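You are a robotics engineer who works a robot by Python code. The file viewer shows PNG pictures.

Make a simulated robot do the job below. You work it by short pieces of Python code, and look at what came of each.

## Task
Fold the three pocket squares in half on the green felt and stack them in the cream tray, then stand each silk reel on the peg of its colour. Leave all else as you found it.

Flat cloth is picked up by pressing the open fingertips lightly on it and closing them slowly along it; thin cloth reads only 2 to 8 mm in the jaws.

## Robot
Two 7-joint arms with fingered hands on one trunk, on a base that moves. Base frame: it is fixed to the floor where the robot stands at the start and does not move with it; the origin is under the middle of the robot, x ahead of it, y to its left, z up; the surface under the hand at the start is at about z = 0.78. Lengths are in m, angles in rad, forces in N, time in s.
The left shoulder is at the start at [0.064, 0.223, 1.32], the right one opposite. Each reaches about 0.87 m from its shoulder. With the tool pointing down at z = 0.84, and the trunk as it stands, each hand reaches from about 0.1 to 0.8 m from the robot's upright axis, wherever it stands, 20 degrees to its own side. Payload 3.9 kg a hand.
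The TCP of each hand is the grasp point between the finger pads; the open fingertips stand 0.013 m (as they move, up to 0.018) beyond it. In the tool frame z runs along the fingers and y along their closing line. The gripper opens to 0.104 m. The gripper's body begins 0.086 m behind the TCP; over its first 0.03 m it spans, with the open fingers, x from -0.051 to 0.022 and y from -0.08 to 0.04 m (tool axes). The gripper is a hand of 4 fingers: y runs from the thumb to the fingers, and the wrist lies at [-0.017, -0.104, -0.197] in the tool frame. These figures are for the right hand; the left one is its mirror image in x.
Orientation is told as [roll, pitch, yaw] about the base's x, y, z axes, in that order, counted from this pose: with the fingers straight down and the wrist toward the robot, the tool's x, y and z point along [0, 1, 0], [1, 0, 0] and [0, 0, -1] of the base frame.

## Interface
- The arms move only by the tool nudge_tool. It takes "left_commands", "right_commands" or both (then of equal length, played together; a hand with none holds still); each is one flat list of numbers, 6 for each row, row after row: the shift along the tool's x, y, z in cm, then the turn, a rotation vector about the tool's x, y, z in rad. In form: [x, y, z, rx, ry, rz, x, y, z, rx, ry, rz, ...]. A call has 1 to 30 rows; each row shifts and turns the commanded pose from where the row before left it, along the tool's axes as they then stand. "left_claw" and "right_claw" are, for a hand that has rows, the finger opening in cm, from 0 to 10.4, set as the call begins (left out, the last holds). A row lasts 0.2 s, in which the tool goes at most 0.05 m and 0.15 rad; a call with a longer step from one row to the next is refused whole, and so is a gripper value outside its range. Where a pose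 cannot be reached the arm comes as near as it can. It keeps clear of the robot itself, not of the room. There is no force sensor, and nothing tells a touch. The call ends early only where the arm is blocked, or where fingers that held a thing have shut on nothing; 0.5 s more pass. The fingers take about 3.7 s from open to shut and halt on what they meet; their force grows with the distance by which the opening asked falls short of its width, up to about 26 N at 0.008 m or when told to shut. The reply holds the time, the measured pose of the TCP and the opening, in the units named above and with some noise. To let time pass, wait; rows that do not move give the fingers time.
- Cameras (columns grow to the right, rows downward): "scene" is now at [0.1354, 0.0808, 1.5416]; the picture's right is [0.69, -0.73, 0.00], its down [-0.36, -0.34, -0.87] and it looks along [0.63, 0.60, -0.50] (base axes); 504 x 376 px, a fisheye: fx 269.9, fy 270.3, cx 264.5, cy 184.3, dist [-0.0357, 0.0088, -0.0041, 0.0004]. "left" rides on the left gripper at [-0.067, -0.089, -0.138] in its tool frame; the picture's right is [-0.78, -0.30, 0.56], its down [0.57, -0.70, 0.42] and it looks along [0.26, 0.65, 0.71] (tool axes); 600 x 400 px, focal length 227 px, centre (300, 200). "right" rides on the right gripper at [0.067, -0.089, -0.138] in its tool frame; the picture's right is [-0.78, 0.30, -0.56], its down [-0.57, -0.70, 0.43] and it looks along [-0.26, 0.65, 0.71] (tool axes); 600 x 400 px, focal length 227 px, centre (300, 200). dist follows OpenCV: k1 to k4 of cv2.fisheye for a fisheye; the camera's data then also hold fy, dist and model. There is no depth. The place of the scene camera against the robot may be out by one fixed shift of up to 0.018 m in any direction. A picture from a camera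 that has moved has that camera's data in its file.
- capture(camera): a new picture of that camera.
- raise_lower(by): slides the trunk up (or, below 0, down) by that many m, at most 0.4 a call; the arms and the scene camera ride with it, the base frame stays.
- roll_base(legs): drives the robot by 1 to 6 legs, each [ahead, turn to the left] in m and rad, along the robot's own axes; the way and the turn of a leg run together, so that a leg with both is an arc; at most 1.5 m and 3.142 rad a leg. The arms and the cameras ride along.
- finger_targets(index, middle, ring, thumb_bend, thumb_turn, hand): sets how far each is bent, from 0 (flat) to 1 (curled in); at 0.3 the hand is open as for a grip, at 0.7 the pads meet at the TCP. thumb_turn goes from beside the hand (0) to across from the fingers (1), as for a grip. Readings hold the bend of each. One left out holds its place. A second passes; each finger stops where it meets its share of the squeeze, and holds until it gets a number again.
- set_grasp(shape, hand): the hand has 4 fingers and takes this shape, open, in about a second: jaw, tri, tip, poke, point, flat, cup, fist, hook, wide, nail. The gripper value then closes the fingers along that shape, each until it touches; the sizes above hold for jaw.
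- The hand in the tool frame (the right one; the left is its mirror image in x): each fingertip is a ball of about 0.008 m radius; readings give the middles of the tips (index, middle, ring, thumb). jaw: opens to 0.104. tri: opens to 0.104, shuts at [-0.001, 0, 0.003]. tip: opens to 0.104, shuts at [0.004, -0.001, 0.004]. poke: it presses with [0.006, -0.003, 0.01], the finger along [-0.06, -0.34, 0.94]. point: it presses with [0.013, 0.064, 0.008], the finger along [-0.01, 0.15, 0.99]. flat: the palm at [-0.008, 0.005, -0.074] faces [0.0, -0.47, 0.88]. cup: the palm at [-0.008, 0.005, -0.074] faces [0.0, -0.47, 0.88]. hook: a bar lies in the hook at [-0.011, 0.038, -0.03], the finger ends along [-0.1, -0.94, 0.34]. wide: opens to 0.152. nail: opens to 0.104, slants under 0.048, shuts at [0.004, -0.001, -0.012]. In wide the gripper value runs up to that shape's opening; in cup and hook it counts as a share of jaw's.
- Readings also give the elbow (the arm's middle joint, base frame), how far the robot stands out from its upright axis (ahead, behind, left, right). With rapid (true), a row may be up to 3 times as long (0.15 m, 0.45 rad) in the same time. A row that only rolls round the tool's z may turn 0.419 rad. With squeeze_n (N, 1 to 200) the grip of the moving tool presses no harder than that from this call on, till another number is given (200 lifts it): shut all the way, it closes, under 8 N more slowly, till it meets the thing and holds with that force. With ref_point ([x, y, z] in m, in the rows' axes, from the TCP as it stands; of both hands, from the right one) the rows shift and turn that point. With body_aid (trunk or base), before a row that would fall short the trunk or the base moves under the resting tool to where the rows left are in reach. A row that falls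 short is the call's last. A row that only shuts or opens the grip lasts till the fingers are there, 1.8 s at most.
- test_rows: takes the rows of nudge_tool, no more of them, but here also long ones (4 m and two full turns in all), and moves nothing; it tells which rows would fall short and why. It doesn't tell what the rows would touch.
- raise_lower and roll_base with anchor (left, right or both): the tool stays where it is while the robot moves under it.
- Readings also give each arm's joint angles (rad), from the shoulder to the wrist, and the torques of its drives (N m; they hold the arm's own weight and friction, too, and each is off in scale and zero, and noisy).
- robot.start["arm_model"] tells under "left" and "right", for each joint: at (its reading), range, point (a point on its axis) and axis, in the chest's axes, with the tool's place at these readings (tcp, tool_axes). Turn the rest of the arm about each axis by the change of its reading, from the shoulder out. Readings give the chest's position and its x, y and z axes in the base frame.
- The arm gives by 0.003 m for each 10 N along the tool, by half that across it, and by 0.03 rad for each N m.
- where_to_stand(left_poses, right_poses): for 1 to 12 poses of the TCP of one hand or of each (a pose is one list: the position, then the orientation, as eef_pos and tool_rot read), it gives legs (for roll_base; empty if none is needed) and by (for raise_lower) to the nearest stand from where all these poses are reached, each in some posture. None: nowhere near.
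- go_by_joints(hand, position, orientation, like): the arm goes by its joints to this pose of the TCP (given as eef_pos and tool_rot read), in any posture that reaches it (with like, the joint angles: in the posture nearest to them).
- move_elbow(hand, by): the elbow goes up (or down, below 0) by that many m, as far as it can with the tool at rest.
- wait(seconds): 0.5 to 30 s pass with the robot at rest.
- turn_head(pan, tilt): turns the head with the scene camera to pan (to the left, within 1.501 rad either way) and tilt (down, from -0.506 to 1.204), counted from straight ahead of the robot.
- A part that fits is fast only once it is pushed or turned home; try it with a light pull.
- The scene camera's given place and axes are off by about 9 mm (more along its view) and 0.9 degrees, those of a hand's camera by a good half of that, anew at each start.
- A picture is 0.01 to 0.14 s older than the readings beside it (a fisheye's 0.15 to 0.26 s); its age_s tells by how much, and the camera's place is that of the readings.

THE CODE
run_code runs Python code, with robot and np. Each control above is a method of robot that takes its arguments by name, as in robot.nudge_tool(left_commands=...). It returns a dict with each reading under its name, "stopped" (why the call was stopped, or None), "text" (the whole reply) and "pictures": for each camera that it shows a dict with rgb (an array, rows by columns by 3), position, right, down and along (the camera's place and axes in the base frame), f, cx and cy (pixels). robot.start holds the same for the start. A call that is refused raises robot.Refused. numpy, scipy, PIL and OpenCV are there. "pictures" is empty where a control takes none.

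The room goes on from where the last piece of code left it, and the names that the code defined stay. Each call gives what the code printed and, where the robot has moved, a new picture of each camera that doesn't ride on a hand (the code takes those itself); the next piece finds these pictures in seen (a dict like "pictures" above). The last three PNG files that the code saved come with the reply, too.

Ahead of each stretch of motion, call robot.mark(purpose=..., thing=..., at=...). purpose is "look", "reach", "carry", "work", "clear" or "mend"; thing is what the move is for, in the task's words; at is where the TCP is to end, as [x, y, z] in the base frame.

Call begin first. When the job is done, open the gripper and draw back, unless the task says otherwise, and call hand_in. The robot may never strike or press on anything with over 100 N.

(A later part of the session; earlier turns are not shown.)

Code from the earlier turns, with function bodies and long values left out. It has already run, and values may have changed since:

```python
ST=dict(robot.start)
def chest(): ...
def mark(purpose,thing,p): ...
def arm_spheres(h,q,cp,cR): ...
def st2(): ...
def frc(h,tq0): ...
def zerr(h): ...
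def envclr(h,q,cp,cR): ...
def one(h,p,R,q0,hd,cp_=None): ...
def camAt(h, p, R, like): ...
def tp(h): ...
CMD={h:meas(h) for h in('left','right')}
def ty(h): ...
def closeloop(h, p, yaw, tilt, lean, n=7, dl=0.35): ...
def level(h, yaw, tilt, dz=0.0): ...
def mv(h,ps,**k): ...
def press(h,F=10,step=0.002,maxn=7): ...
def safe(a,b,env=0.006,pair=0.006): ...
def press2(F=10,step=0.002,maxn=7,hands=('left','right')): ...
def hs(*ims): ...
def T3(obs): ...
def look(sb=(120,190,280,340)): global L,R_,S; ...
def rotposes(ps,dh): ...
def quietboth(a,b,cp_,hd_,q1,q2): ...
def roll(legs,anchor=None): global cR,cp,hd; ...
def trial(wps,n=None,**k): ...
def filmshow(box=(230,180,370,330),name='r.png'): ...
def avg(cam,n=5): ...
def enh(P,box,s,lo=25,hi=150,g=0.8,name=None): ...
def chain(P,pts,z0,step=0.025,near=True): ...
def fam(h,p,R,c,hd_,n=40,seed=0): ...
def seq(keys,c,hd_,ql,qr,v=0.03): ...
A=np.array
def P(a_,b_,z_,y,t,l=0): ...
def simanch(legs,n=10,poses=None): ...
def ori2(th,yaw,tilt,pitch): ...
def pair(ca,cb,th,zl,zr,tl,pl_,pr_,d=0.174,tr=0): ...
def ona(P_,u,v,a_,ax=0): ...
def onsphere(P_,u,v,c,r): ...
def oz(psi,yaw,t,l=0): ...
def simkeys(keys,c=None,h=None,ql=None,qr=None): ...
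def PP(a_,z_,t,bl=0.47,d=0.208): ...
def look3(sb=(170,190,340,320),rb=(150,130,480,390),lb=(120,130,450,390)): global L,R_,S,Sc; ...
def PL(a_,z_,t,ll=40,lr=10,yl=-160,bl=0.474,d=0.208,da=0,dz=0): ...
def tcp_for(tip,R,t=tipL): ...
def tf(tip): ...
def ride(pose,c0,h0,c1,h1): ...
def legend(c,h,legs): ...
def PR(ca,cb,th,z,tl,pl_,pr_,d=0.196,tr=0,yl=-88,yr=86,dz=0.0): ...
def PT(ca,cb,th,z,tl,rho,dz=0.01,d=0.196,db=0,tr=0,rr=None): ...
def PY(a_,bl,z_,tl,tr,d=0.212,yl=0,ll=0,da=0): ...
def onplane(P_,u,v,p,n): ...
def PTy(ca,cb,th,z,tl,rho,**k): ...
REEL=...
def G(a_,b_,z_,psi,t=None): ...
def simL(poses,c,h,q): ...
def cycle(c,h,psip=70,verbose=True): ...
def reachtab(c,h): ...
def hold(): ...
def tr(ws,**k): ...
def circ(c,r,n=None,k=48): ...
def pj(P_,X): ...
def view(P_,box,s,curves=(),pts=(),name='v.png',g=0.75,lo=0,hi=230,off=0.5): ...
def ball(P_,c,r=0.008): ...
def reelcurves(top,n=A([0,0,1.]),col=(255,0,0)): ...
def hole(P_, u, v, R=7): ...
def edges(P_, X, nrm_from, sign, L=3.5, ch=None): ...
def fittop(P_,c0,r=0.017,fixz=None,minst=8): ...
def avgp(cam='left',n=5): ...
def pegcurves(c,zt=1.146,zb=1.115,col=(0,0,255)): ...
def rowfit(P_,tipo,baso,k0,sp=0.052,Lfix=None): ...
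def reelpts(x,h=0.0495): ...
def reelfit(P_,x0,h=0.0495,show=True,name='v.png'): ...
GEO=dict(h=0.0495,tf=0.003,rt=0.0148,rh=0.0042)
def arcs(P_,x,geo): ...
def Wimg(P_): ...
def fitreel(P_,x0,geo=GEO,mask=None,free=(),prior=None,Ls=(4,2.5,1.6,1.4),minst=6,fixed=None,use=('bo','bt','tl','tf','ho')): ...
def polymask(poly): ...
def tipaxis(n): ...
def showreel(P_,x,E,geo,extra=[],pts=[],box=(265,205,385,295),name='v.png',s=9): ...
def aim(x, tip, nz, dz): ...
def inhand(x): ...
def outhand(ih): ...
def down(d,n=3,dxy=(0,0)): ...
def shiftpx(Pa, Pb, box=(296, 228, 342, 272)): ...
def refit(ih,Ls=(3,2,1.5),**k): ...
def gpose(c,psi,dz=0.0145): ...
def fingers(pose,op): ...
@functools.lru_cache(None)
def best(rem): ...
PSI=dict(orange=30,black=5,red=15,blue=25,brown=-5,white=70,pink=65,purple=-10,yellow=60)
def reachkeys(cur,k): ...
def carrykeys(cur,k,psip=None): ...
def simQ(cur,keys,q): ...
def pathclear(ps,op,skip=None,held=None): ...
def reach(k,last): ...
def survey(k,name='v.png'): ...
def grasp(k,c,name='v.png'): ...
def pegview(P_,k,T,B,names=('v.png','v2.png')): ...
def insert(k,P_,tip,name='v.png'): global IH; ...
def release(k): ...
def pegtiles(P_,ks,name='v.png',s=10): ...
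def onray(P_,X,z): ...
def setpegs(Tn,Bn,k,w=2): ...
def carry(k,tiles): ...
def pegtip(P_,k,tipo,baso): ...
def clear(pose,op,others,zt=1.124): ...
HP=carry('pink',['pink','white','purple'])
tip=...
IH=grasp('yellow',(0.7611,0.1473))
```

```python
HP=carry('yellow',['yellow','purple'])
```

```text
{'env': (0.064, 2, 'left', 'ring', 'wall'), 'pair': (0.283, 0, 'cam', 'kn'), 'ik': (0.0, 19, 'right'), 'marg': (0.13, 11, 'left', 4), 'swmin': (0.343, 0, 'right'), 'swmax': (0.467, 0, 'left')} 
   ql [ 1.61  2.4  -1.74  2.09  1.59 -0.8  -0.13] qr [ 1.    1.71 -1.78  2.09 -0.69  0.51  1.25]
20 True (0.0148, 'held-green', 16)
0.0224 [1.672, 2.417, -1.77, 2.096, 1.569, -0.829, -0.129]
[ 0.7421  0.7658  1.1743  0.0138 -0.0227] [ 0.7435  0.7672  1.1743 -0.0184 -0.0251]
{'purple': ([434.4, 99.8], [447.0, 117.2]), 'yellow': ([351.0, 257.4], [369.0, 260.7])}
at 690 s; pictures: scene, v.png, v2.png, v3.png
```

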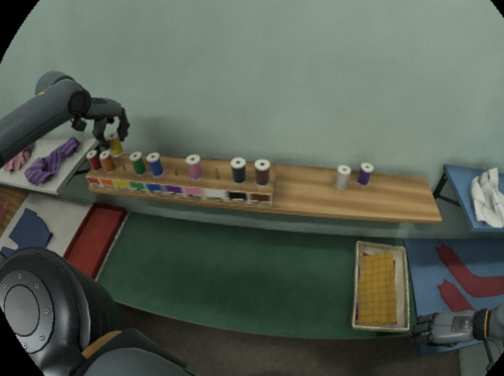

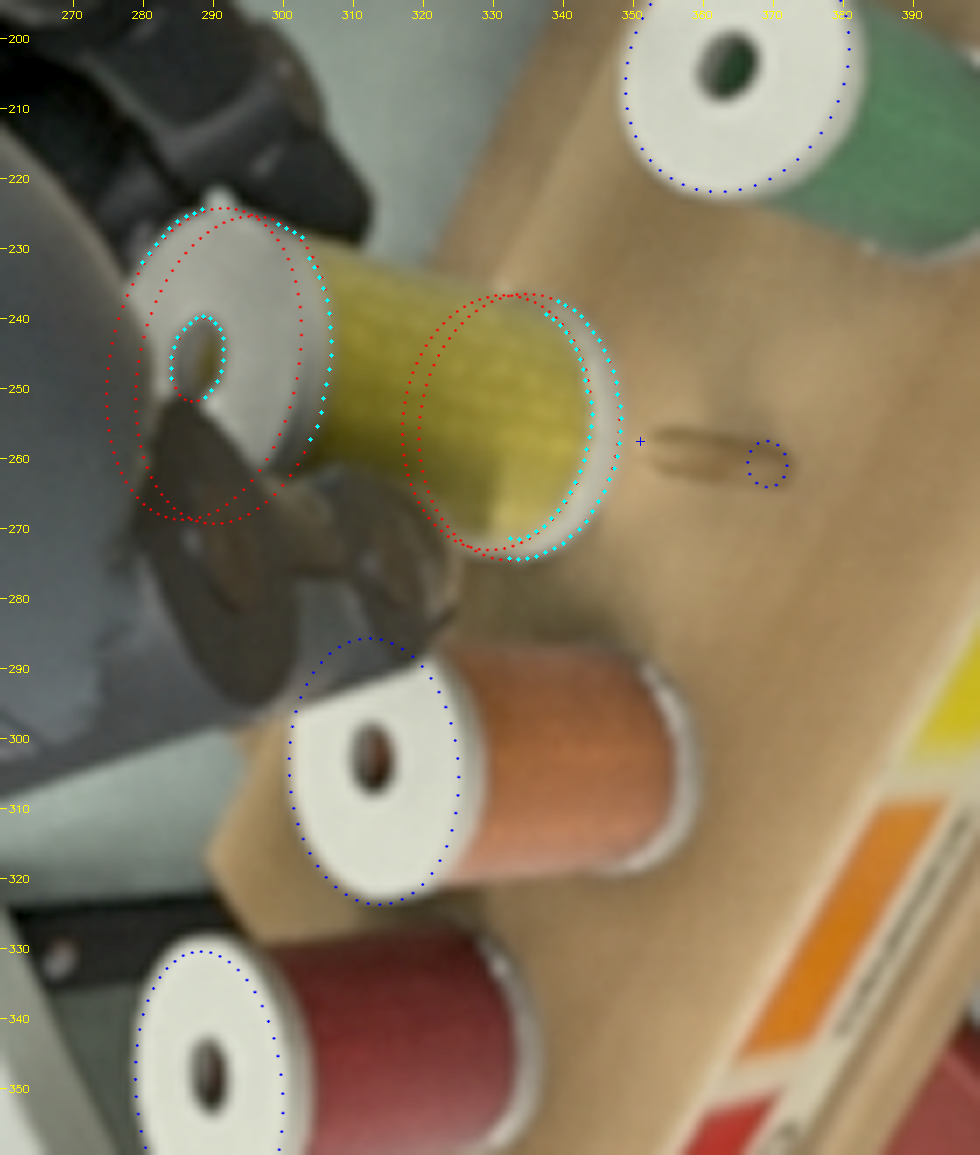

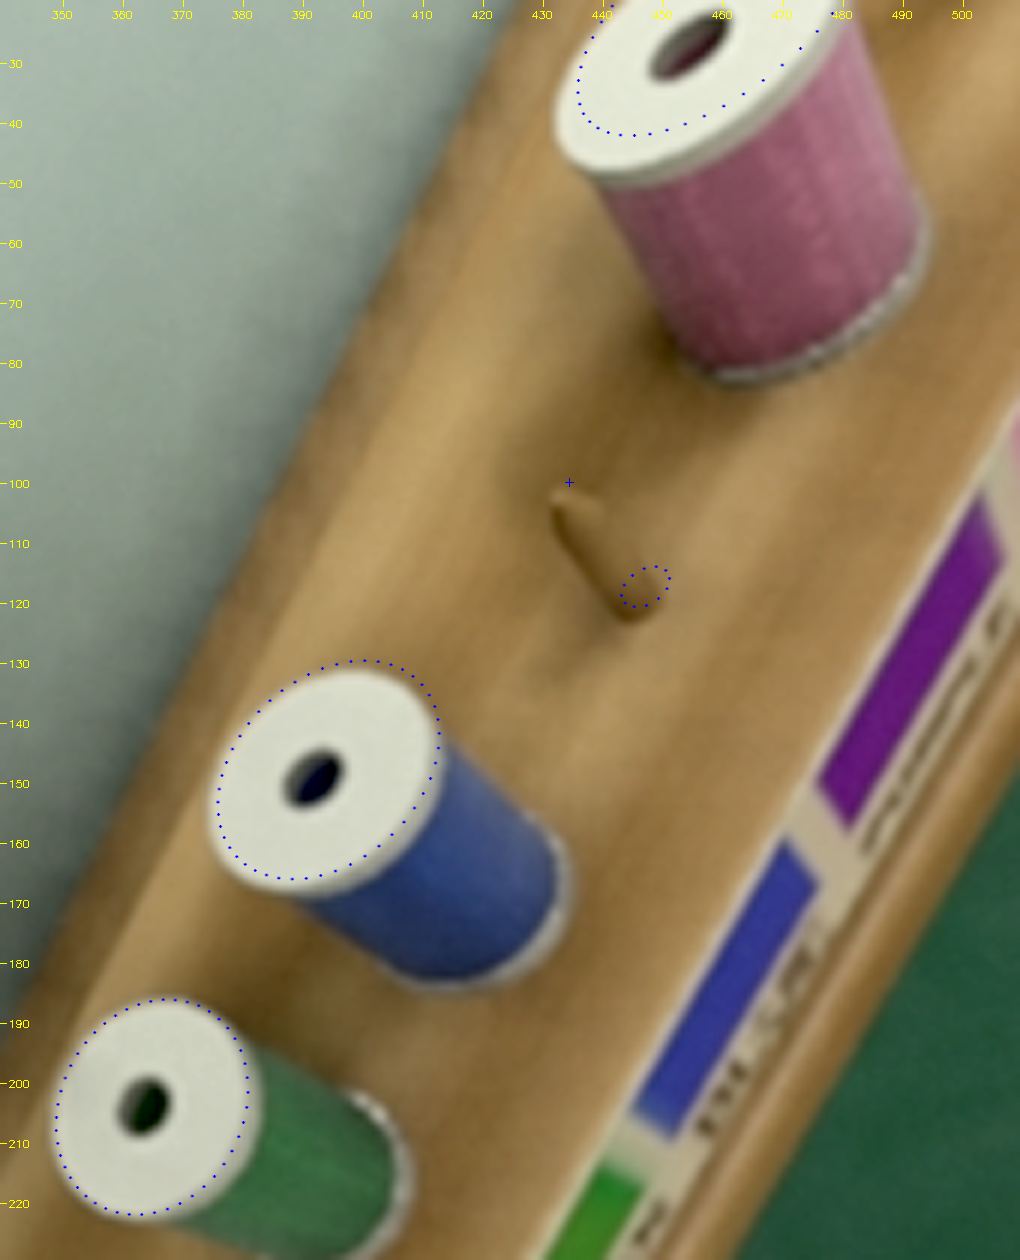

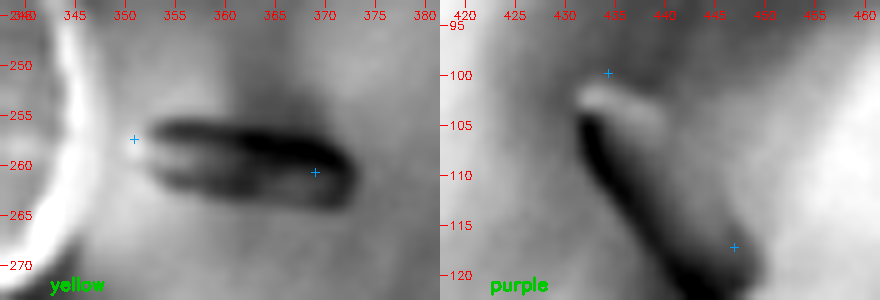

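```python
tip=pegtip(HP,'yellow',{'yellow':(351.4,258.2),'purple':(433.0,102.3)},{'yellow':(369.9,261.3),'purple':(445.7,119.3)})
HI=insert('yellow',HP,tip)
```

```text
row [0.7456 0.7678 1.1424 0.     0.004  0.0126 0.031 ] 0.38 prior [0.7454 0.767  1.1443] tip [0.7452 0.7676 1.1431]
in: [[-0.6, 0.5], [0.6, 0.2]] [0.7438 0.7674 1.1312 0.0243 0.0016] tip [0.7445 0.7671 1.1431] zerr 0.0025 [-0.2  0.9  0.9] 0.0236
down: [[0.1, 0.0], [-0.9, 0.3]] [ 0.744   0.7682  1.1142  0.0067 -0.0149] zerr 0.0038 [-0.9  0.5  3.4]
at 693 s; pictures: scene, v.png
```

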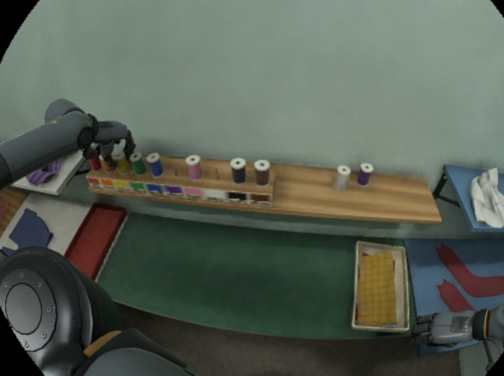

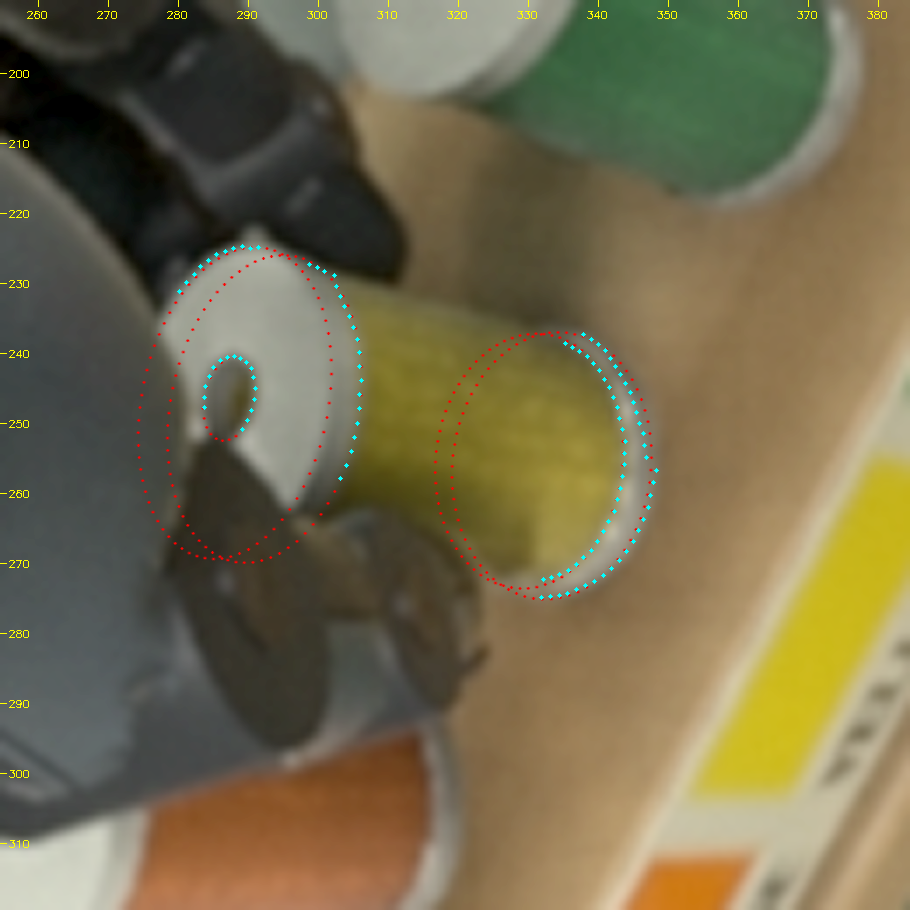

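```python
REEL['white']=(0.8045,0.2112); REEL['purple']=(0.8245,0.1505)
cp,cR=chest()
for psi in (-30,-26,-20,-15,-10,70,80,90):
    g=gpose([*REEL['white'],1.124],psi); PSI['white']=psi
    q,t=simQ(CMD['left'],reachkeys(CMD['left'],'white')+[g],A(ST['left_joint angles']))
    w=sorted((round(float(0.864-c[0]-r),3),n) for c,r,n in arm_spheres('left',q,cp,cR))[:2]
    print(psi,w,[clear(g,op,{'purple':REEL['purple']}) for op in (0.048,0.042)],q.round(2),t)
```

```text
-30 [(-0.0, 'wrist'), (0.013, 'flange')] [(0.0142, 'purple'), (0.0148, 'purple')] [ 1.41  0.98 -1.34  1.48  2.14 -0.95 -1.27] n19 err0.0000 marg j2 0.17 j6max -0.66 dq 0.15
-26 [(0.007, 'wrist'), (0.018, 'flange')] [(0.0119, 'purple'), (0.0129, 'purple')] [ 1.43  1.01 -1.39  1.52  2.12 -0.88 -1.18] n19 err0.0000 marg j2 0.17 j6max -0.66 dq 0.15
-20 [(0.019, 'wrist'), (0.026, 'flange')] [(0.0089, 'purple'), (0.01, 'purple')] [ 1.48  1.04 -1.47  1.59  2.08 -0.77 -1.04] n19 err0.0000 marg j2 0.17 j6max -0.66 dq 0.14
-15 [(0.028, 'wrist'), (0.032, 'flange')] [(0.0059, 'purple'), (0.0072, 'purple')] [ 1.53  1.06 -1.54  1.64  2.03 -0.69 -0.9 ] n19 err0.0000 marg j2 0.17 j6max -0.66 dq 0.14
-10 [(0.03, 'ring'), (0.034, 'palm3')] [(0.003, 'purple'), (0.0047, 'purple')] [ 1.57  1.07 -1.61  1.69  1.95 -0.62 -0.74] n19 err0.0000 marg j2 0.17 j6max -0.62 dq 0.14
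70 [(0.012, 'kn'), (0.014, 'ring')] [(0.0043, 'wall'), (0.0071, 'wall')] [ 1.6   0.86 -1.69  1.77  0.94 -1.24  1.34] n19 err0.0000 marg j4 0.17 j6max -0.66 dq 0.16
80 [(0.013, 'kn'), (0.017, 'ring')] [(0.0016, 'wall'), (0.0046, 'wall')] [ 1.61  0.8  -1.69  1.72  0.99 -1.35  1.46] n19 err0.0000 marg j4 0.17 j6max -0.66 dq 0.16
90 [(0.015, 'kn'), (0.015, 'kn')] [(0.0003, 'wall'), (0.0033, 'wall')] [ 1.67  0.73 -1.74  1.65  1.1  -1.42  1.6 ] n19 err0.0000 marg j4 0.17 j6max -0.66 dq 0.18
at 693 s; pictures: none, as the robot has not moved
```

```python
PSI['white']=-18; PSI['purple']=-5
def reach(k,last,c=4.8):
    mark('reach',k+' silk reel',gpose([*REEL[k],1.124],PSI[k])[0])
    ps,ok=tr(reachkeys(CMD['left'],k)); w=pathclear(ps,0.05,skip=last); print(len(ps),ok,w)
    if ok and w[0]>0.003:
        mv('left',ps,c=c); return survey(k)
release('yellow'); HV=reach('white','yellow'); print(ST['left_joint angles'],ST['left_grip_width'])
```

```text
released yellow 0.0478
{'env': (0.025, 17, 'left', 'wrist', 'wall'), 'pair': (0.356, 17, 'index', 'kn'), 'ik': (0.0, 17, 'right'), 'marg': (0.17, 1, 'left', 2), 'swmin': (0.344, 0, 'right'), 'swmax': (0.518, 17, 'left')} 
   ql [ 1.57  1.08 -1.48  1.62  2.1  -0.81 -0.96] qr [ 1.    1.71 -1.78  2.09 -0.69  0.51  1.25]
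18 True (0.0144, 'greenP', 0)
purple [0.8253 0.149 ] r 0.01597 free [0.8254 0.1489 1.1239] res 0.12 54 d [ 0.0008 -0.0015]
white [0.8057 0.2099] r 0.01629 free [0.8044 0.212  1.1266] res 0.19 69 d [ 0.0012 -0.0013]
[1.655, 1.084, -1.574, 1.618, 2.182, -0.773, -0.997] 0.048
at 699 s; pictures: scene, v.png
```

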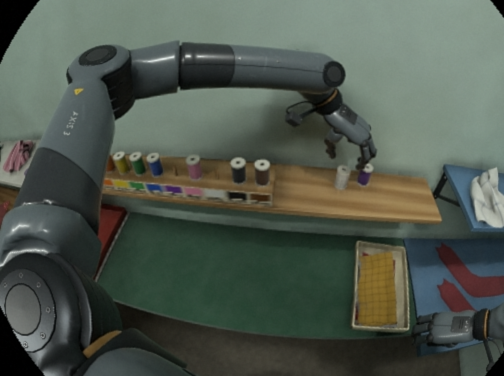

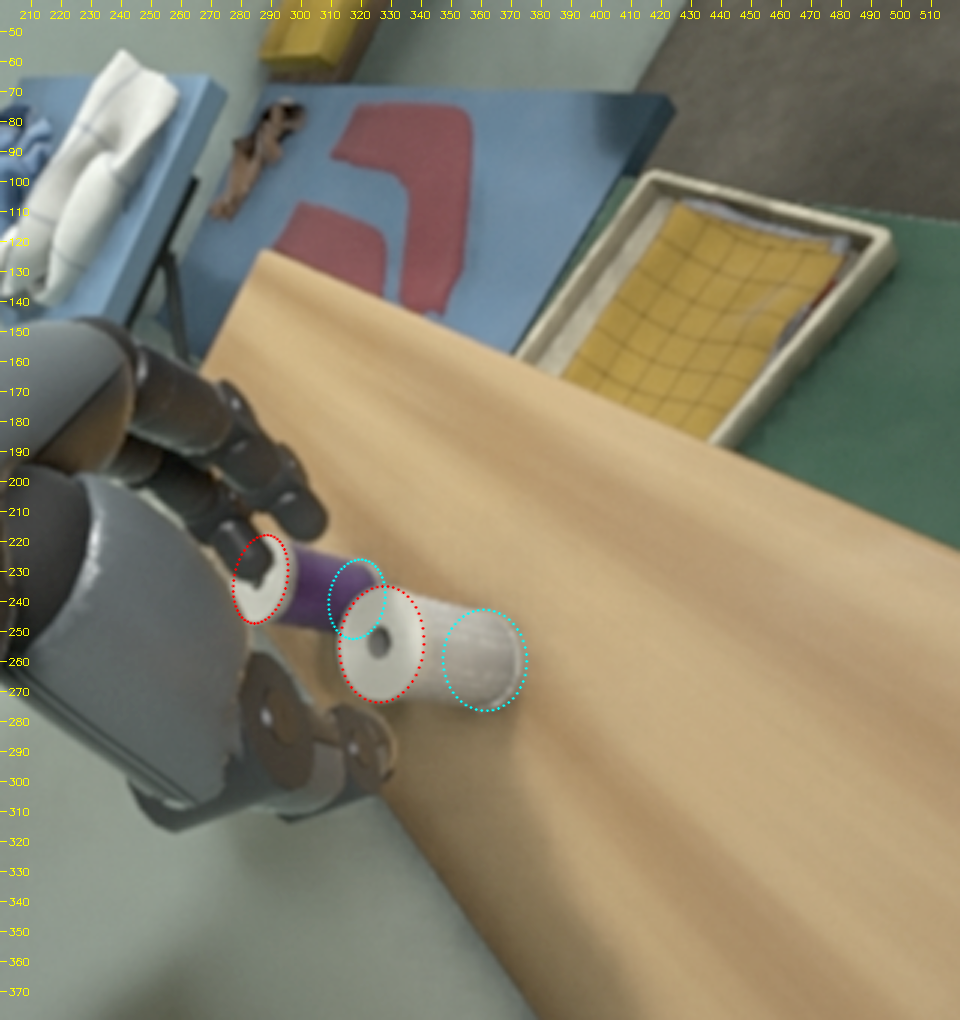

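```python
REEL['purple']=(0.825,0.1492); ZT=1.1245
DEF=fitreel.__defaults__; fitreel.__defaults__=DEF[:-1]+(('bo','tf','ho'),)
IH=grasp('white',(0.8054,0.2103)); print(IH)
```

```text
clear (0.0077, 'purple')
err [-0.0002  0.0013  0.0029] reel [ 0.8057  0.2096  1.0748 -0.0254  0.0338] in tool [-0.0002 -0.0012  0.0058] res 0.1
w 0.024 [[-0.0077, 0.0191, 0.0044], [0.0107, 0.0166, 0.0039], [0.0293, -0.007, -0.0591], [0.0, -0.023, 0.0025]]
held [ 0.8068  0.2106  1.0752 -0.0485  0.0136] res 0.11 cam-tips [ 0.0017 -0.0001  0.0005] 0.0215
(array([-0.0073, -0.0017,  0.0375]), array([ 0.2286,  0.0009, -0.9735]))
at 702 s; pictures: scene, v.png
```

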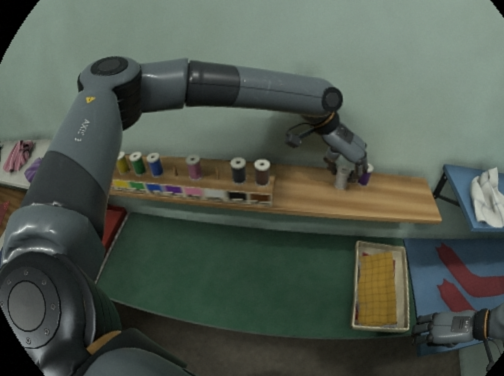

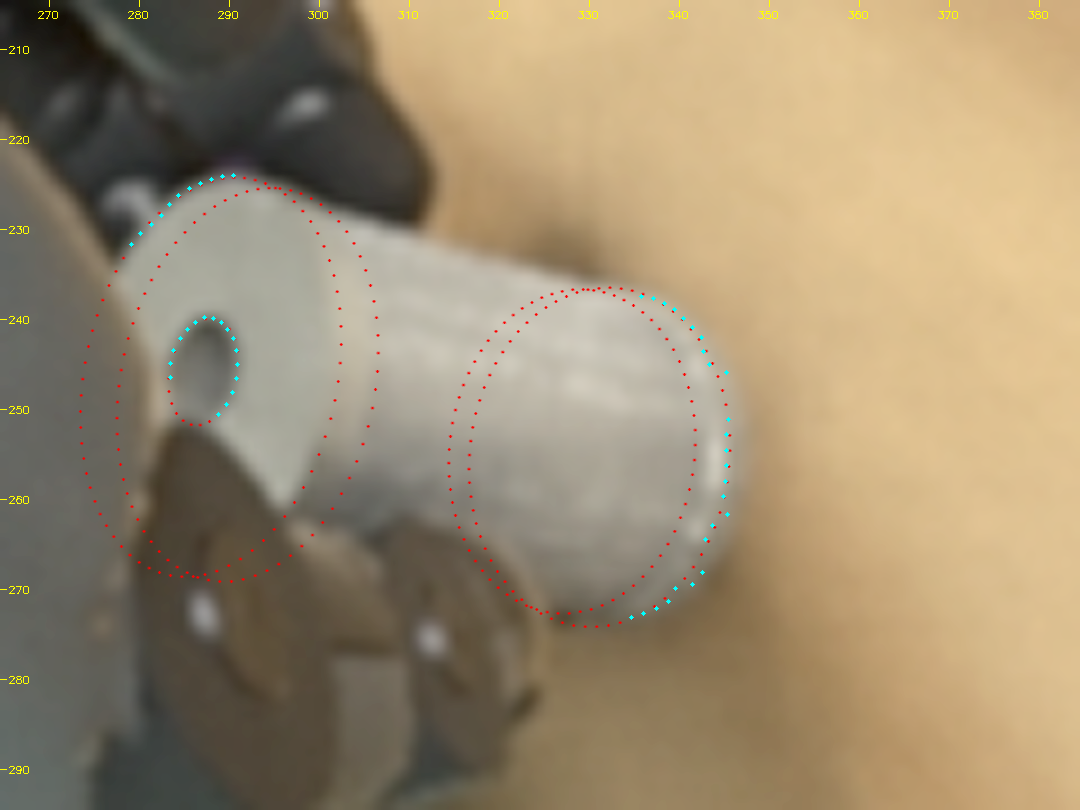

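```python
HP=carry('white',['white','purple'])
```

```text
{'env': (0.024, 1, 'left', 'wrist', 'wall'), 'pair': (0.347, 0, 'index', 'kn'), 'ik': (0.0, 15, 'right'), 'marg': (0.08, 15, 'left', 4), 'swmin': (0.328, 15, 'left'), 'swmax': (0.519, 1, 'left')} 
   ql [ 1.8   1.99 -1.83  2.43  1.09 -1.04  0.79] qr [ 1.    1.71 -1.78  2.09 -0.69  0.52  1.25]
16 True (0.0156, 'held-black', 12)
0.0234 [1.852, 1.998, -1.874, 2.438, 1.089, -1.052, 0.785]
[ 0.7455  0.5056  1.1747  0.0167 -0.0562] [ 0.7475  0.5069  1.1747 -0.0198 -0.0397]
{'white': ([352.2, 257.9], [370.1, 261.1]), 'purple': ([305.4, 346.7], [325.7, 343.1])}
at 706 s; pictures: scene, v.png, v2.png, v3.png
```

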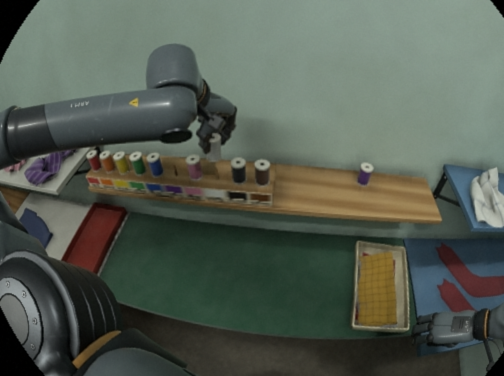

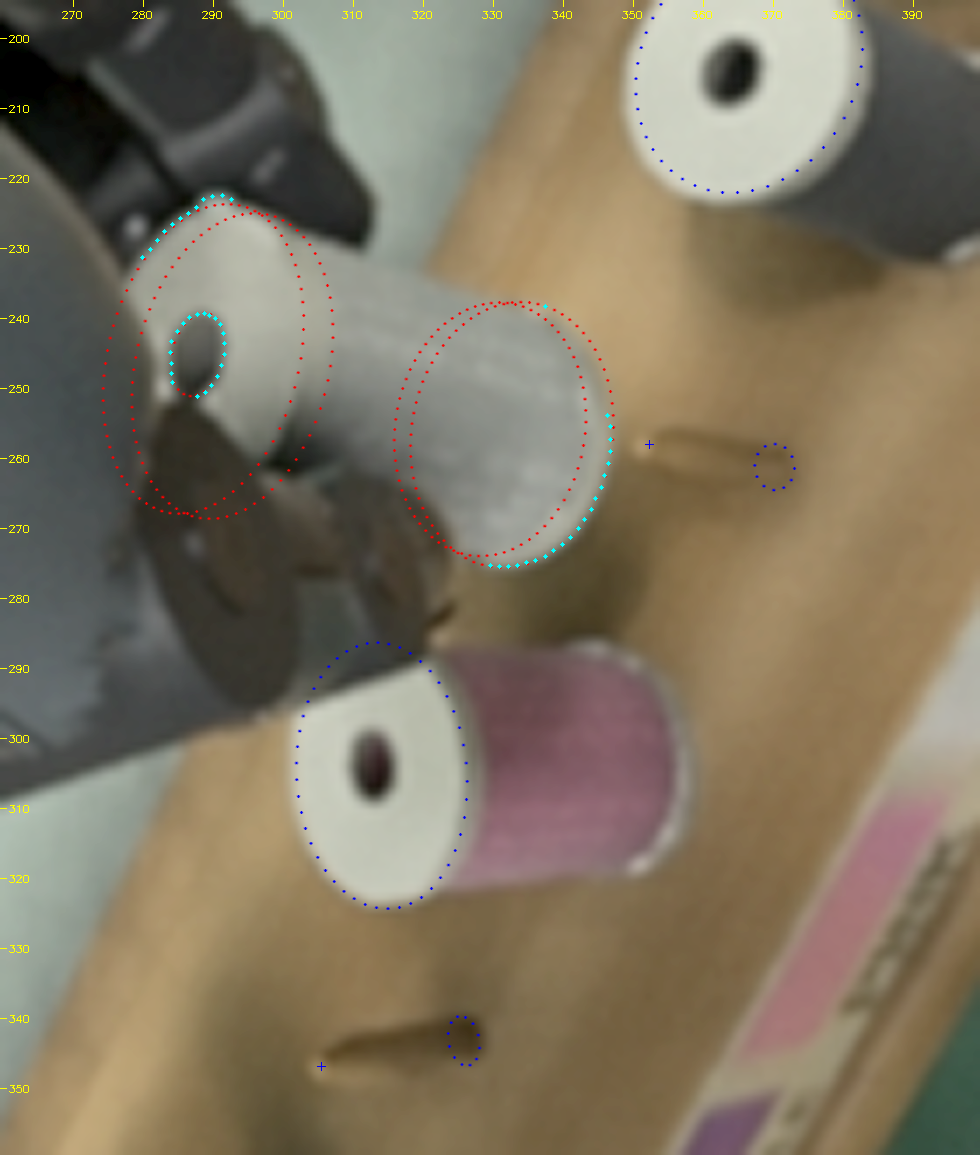

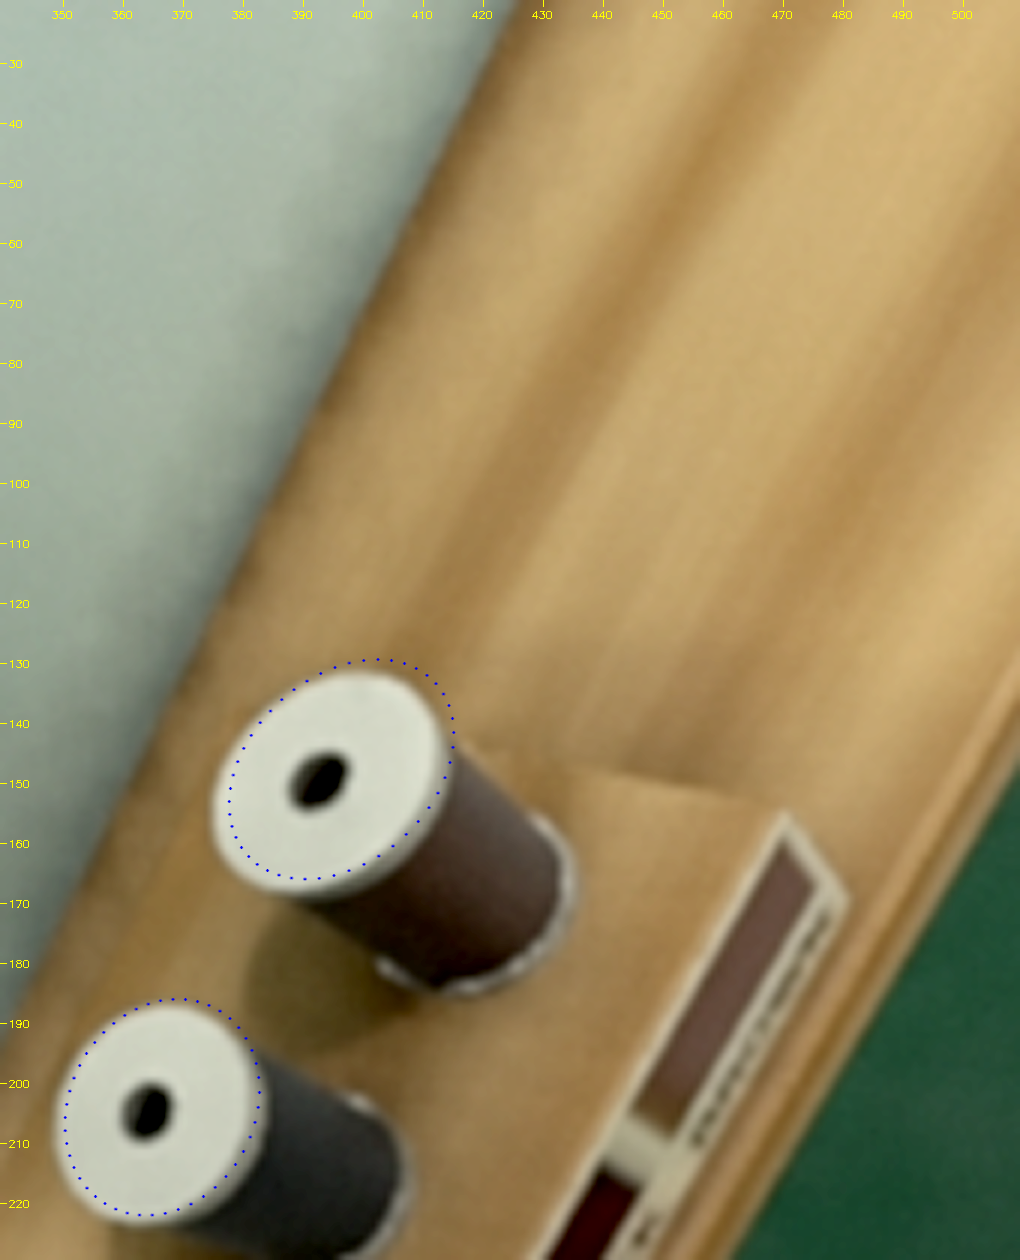

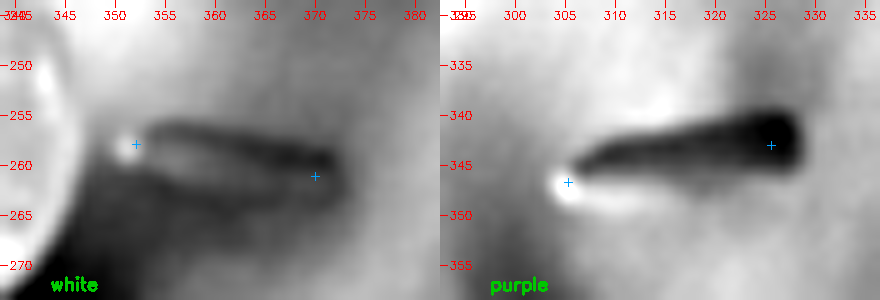

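```python
tip=pegtip(HP,'white',{'white':(351.3,258.3),'purple':(305.0,347.1)},{'white':(369.9,261.4),'purple':(326.0,342.9)})
HI=insert('white',HP,tip)
```

```text
row [ 0.7466  0.5055  1.1458 -0.0081  0.0052  0.0056  0.031 ] 0.24 prior [0.7475 0.5053 1.1437] tip [0.7472 0.5058 1.1448]
in: [[-0.2, 0.1], [-0.1, -0.0]] [ 0.7468  0.5058  1.1336 -0.0002 -0.0138] tip [0.7465 0.5053 1.1448] zerr 0.0034 [1.1 0.2 1.2] 0.0236
CHECK
at 708 s; pictures: scene, v.png
```

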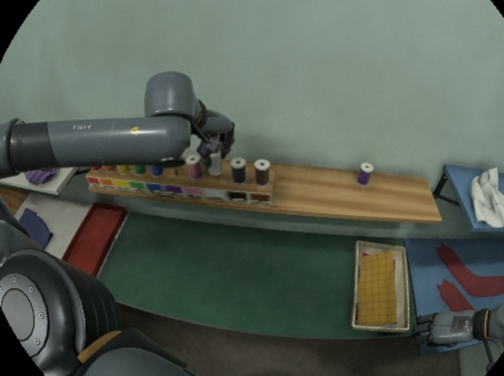

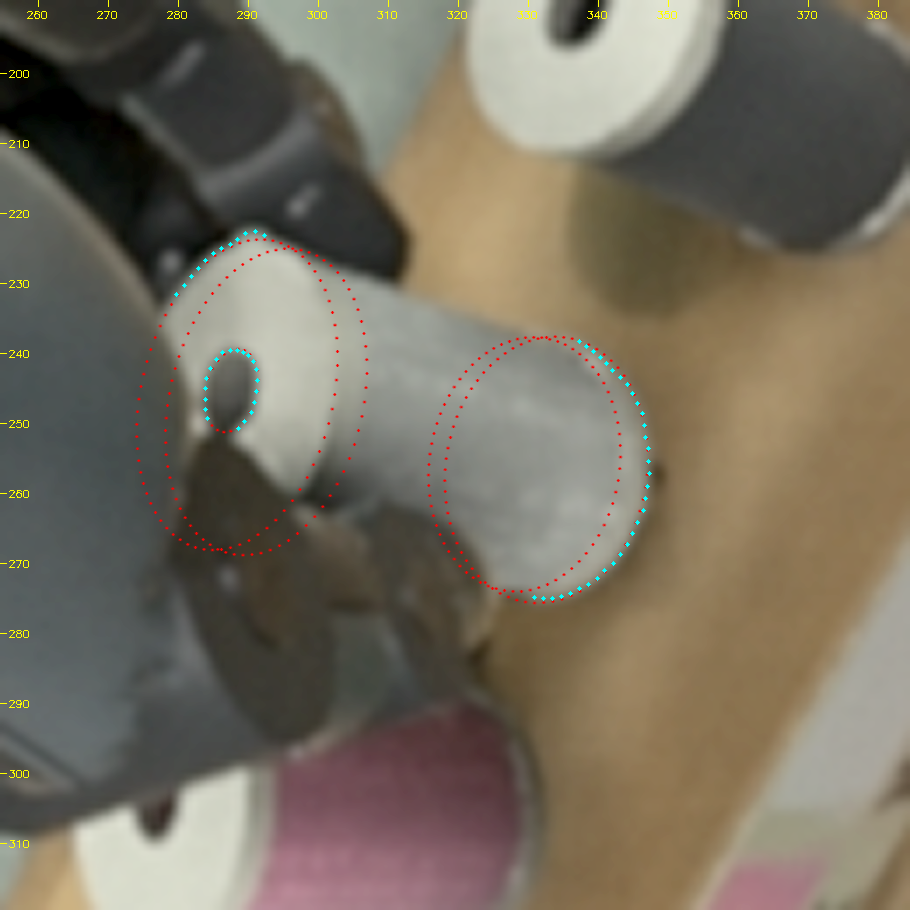

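```python
x=HI['fit']; IH=inhand(x); tq0=A(ST['left_joint torques'])
down(x[2]-1.1140,4,(0,0)); Pb=refit(IH); print(shiftpx(HI,Pb).tolist(),Pb['fit'].round(4),zerr('left'),frc('left',tq0).round(1))
showreel(Pb,Pb['fit'],Pb['E'],GEO,box=(255,190,385,320),s=7); fitreel.__defaults__=DEF
```

```text
[[-0.1, 0.1], [-1.8, -0.5]] [ 0.7489  0.5068  1.1137 -0.0376 -0.0265] 0.0031774632126069235 [ 3.7 -1.1 -0.8]
at 709 s; pictures: scene, v.png
```

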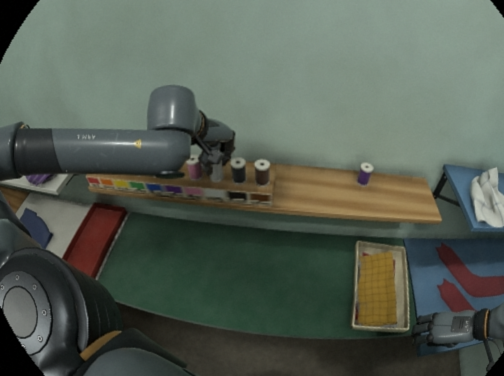

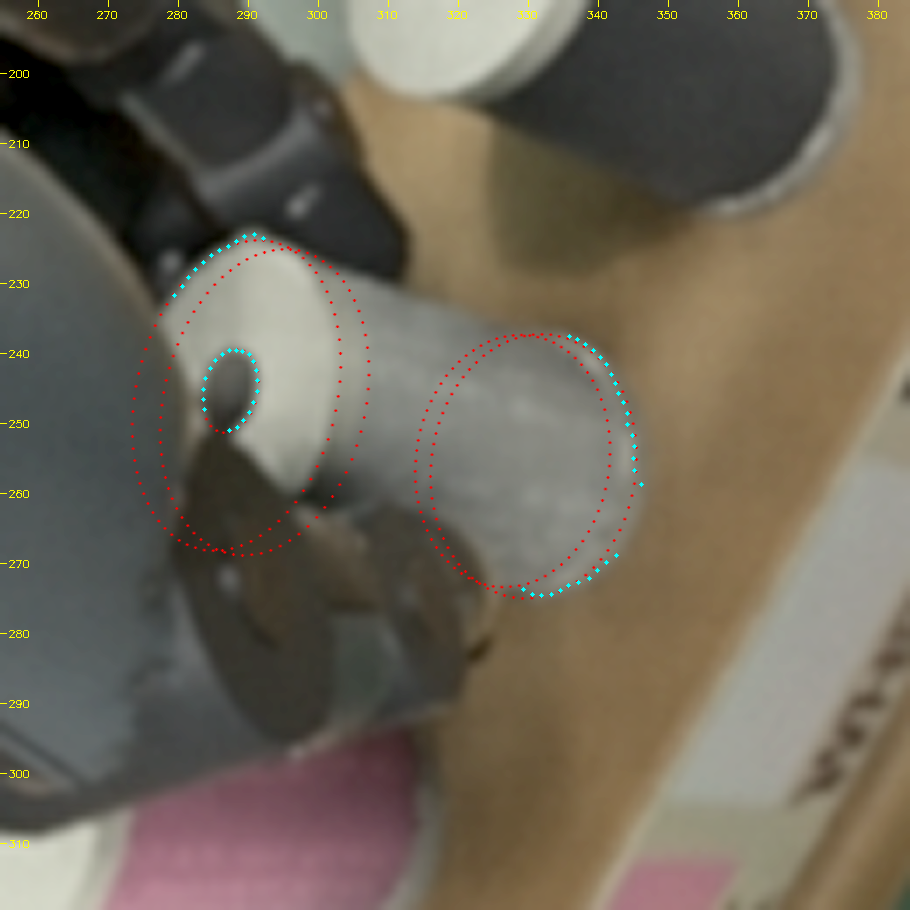

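```python
release('white'); HV=reach('purple','white'); print(ST['left_joint angles'],ST['left_grip_width'])
```

```text
released white 0.0472
{'env': (0.009, 11, 'left', 'ring', 'wall'), 'pair': (0.352, 13, 'index', 'kn'), 'ik': (0.0, 13, 'right'), 'marg': (0.07, 0, 'left', 4), 'swmin': (0.321, 0, 'left'), 'swmax': (0.541, 13, 'left')} 
   ql [ 1.64  0.89 -1.55  1.51  1.88 -0.7  -0.56] qr [ 1.    1.71 -1.78  2.09 -0.69  0.52  1.25]
14 True (0.0093, 'wall', 11)
purple [0.8248 0.1492] r 0.01616 free [0.8238 0.1502 1.1255] res 0.09 67 d [-0.0002  0.    ]
[1.649, 0.904, -1.56, 1.517, 1.89, -0.696, -0.56] 0.0476
at 713 s; pictures: scene, v.png
```

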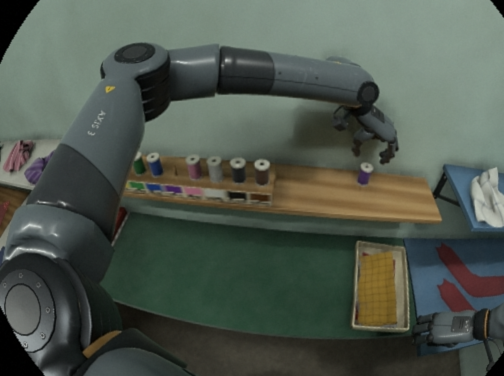

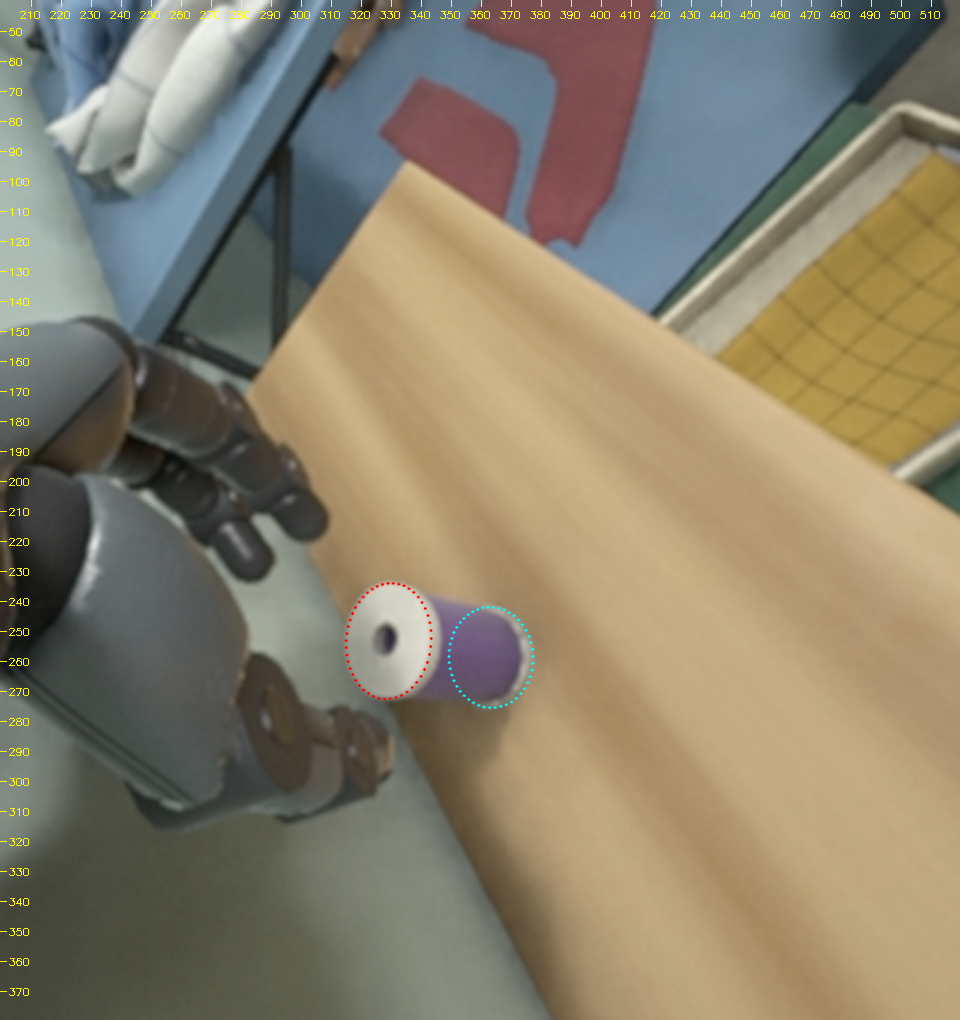

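```python
ZT=1.1245
IH=grasp('purple',(0.8245,0.1494)); print(IH)
```

```text
clear (0.0107, 'wall')
err [-0.0006  0.0016  0.0039] reel [ 0.8241  0.1496  1.0748 -0.009   0.0085] in tool [-0.0005 -0.0011  0.0067] res 0.29
w 0.0216 [[-0.0073, 0.0157, 0.0043], [0.0106, 0.0179, 0.0031], [0.0301, -0.0068, -0.0589], [0.001, -0.0245, 0.003]]
held [ 0.8257  0.1532  1.0752 -0.0316 -0.0072] res 0.21 cam-tips [-0.0029 -0.0011 -0.0008] 0.0217
(array([-0.0077, -0.0045,  0.038 ]), array([ 0.2495,  0.0099, -0.9683]))
at 717 s; pictures: scene, v.png
```

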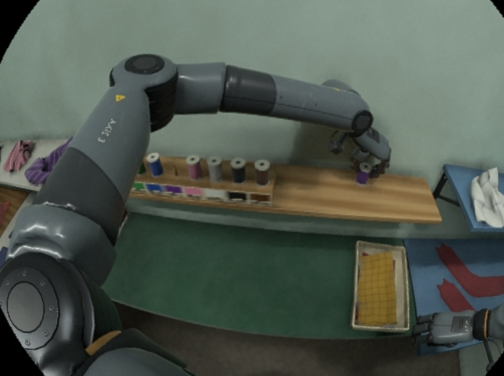

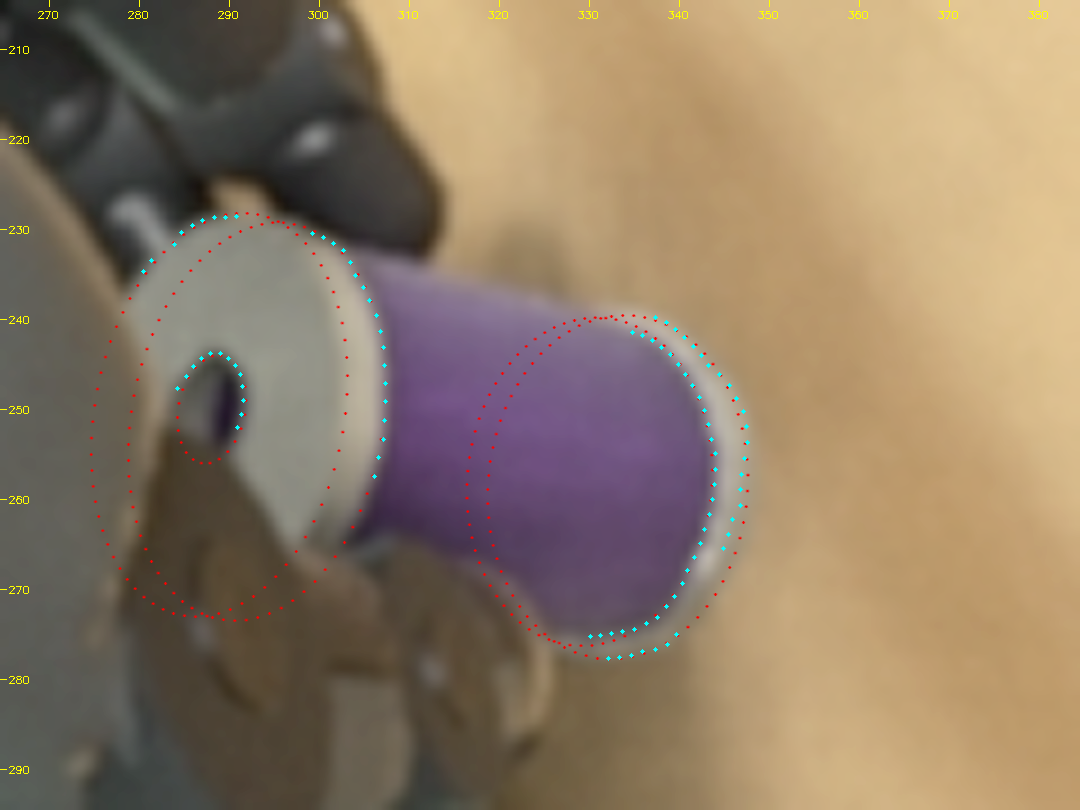

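```python
HP=carry('purple',['purple']); print(zerr('left'))
```

```text
{'env': (0.01, 1, 'left', 'ring', 'wall'), 'pair': (0.341, 0, 'kn', 'kn'), 'ik': (0.0, 15, 'right'), 'marg': (0.14, 13, 'left', 4), 'swmin': (0.343, 0, 'right'), 'swmax': (0.541, 0, 'left')} 
   ql [ 1.76  2.25 -1.83  2.38  1.21 -0.93  0.44] qr [ 1.    1.71 -1.78  2.09 -0.69  0.51  1.25]
16 True (0.0112, 'wall', 0)
0.0214 [1.799, 2.264, -1.854, 2.381, 1.22, -0.948, 0.426]
[ 0.7436  0.6133  1.1744 -0.0132 -0.0613] [ 0.7433  0.6135  1.1744 -0.0043 -0.0242]
{'purple': ([352.1, 256.8], [370.0, 260.1])}
0.0031000000000001027
at 721 s; pictures: scene, v.png, v2.png, v3.png
```

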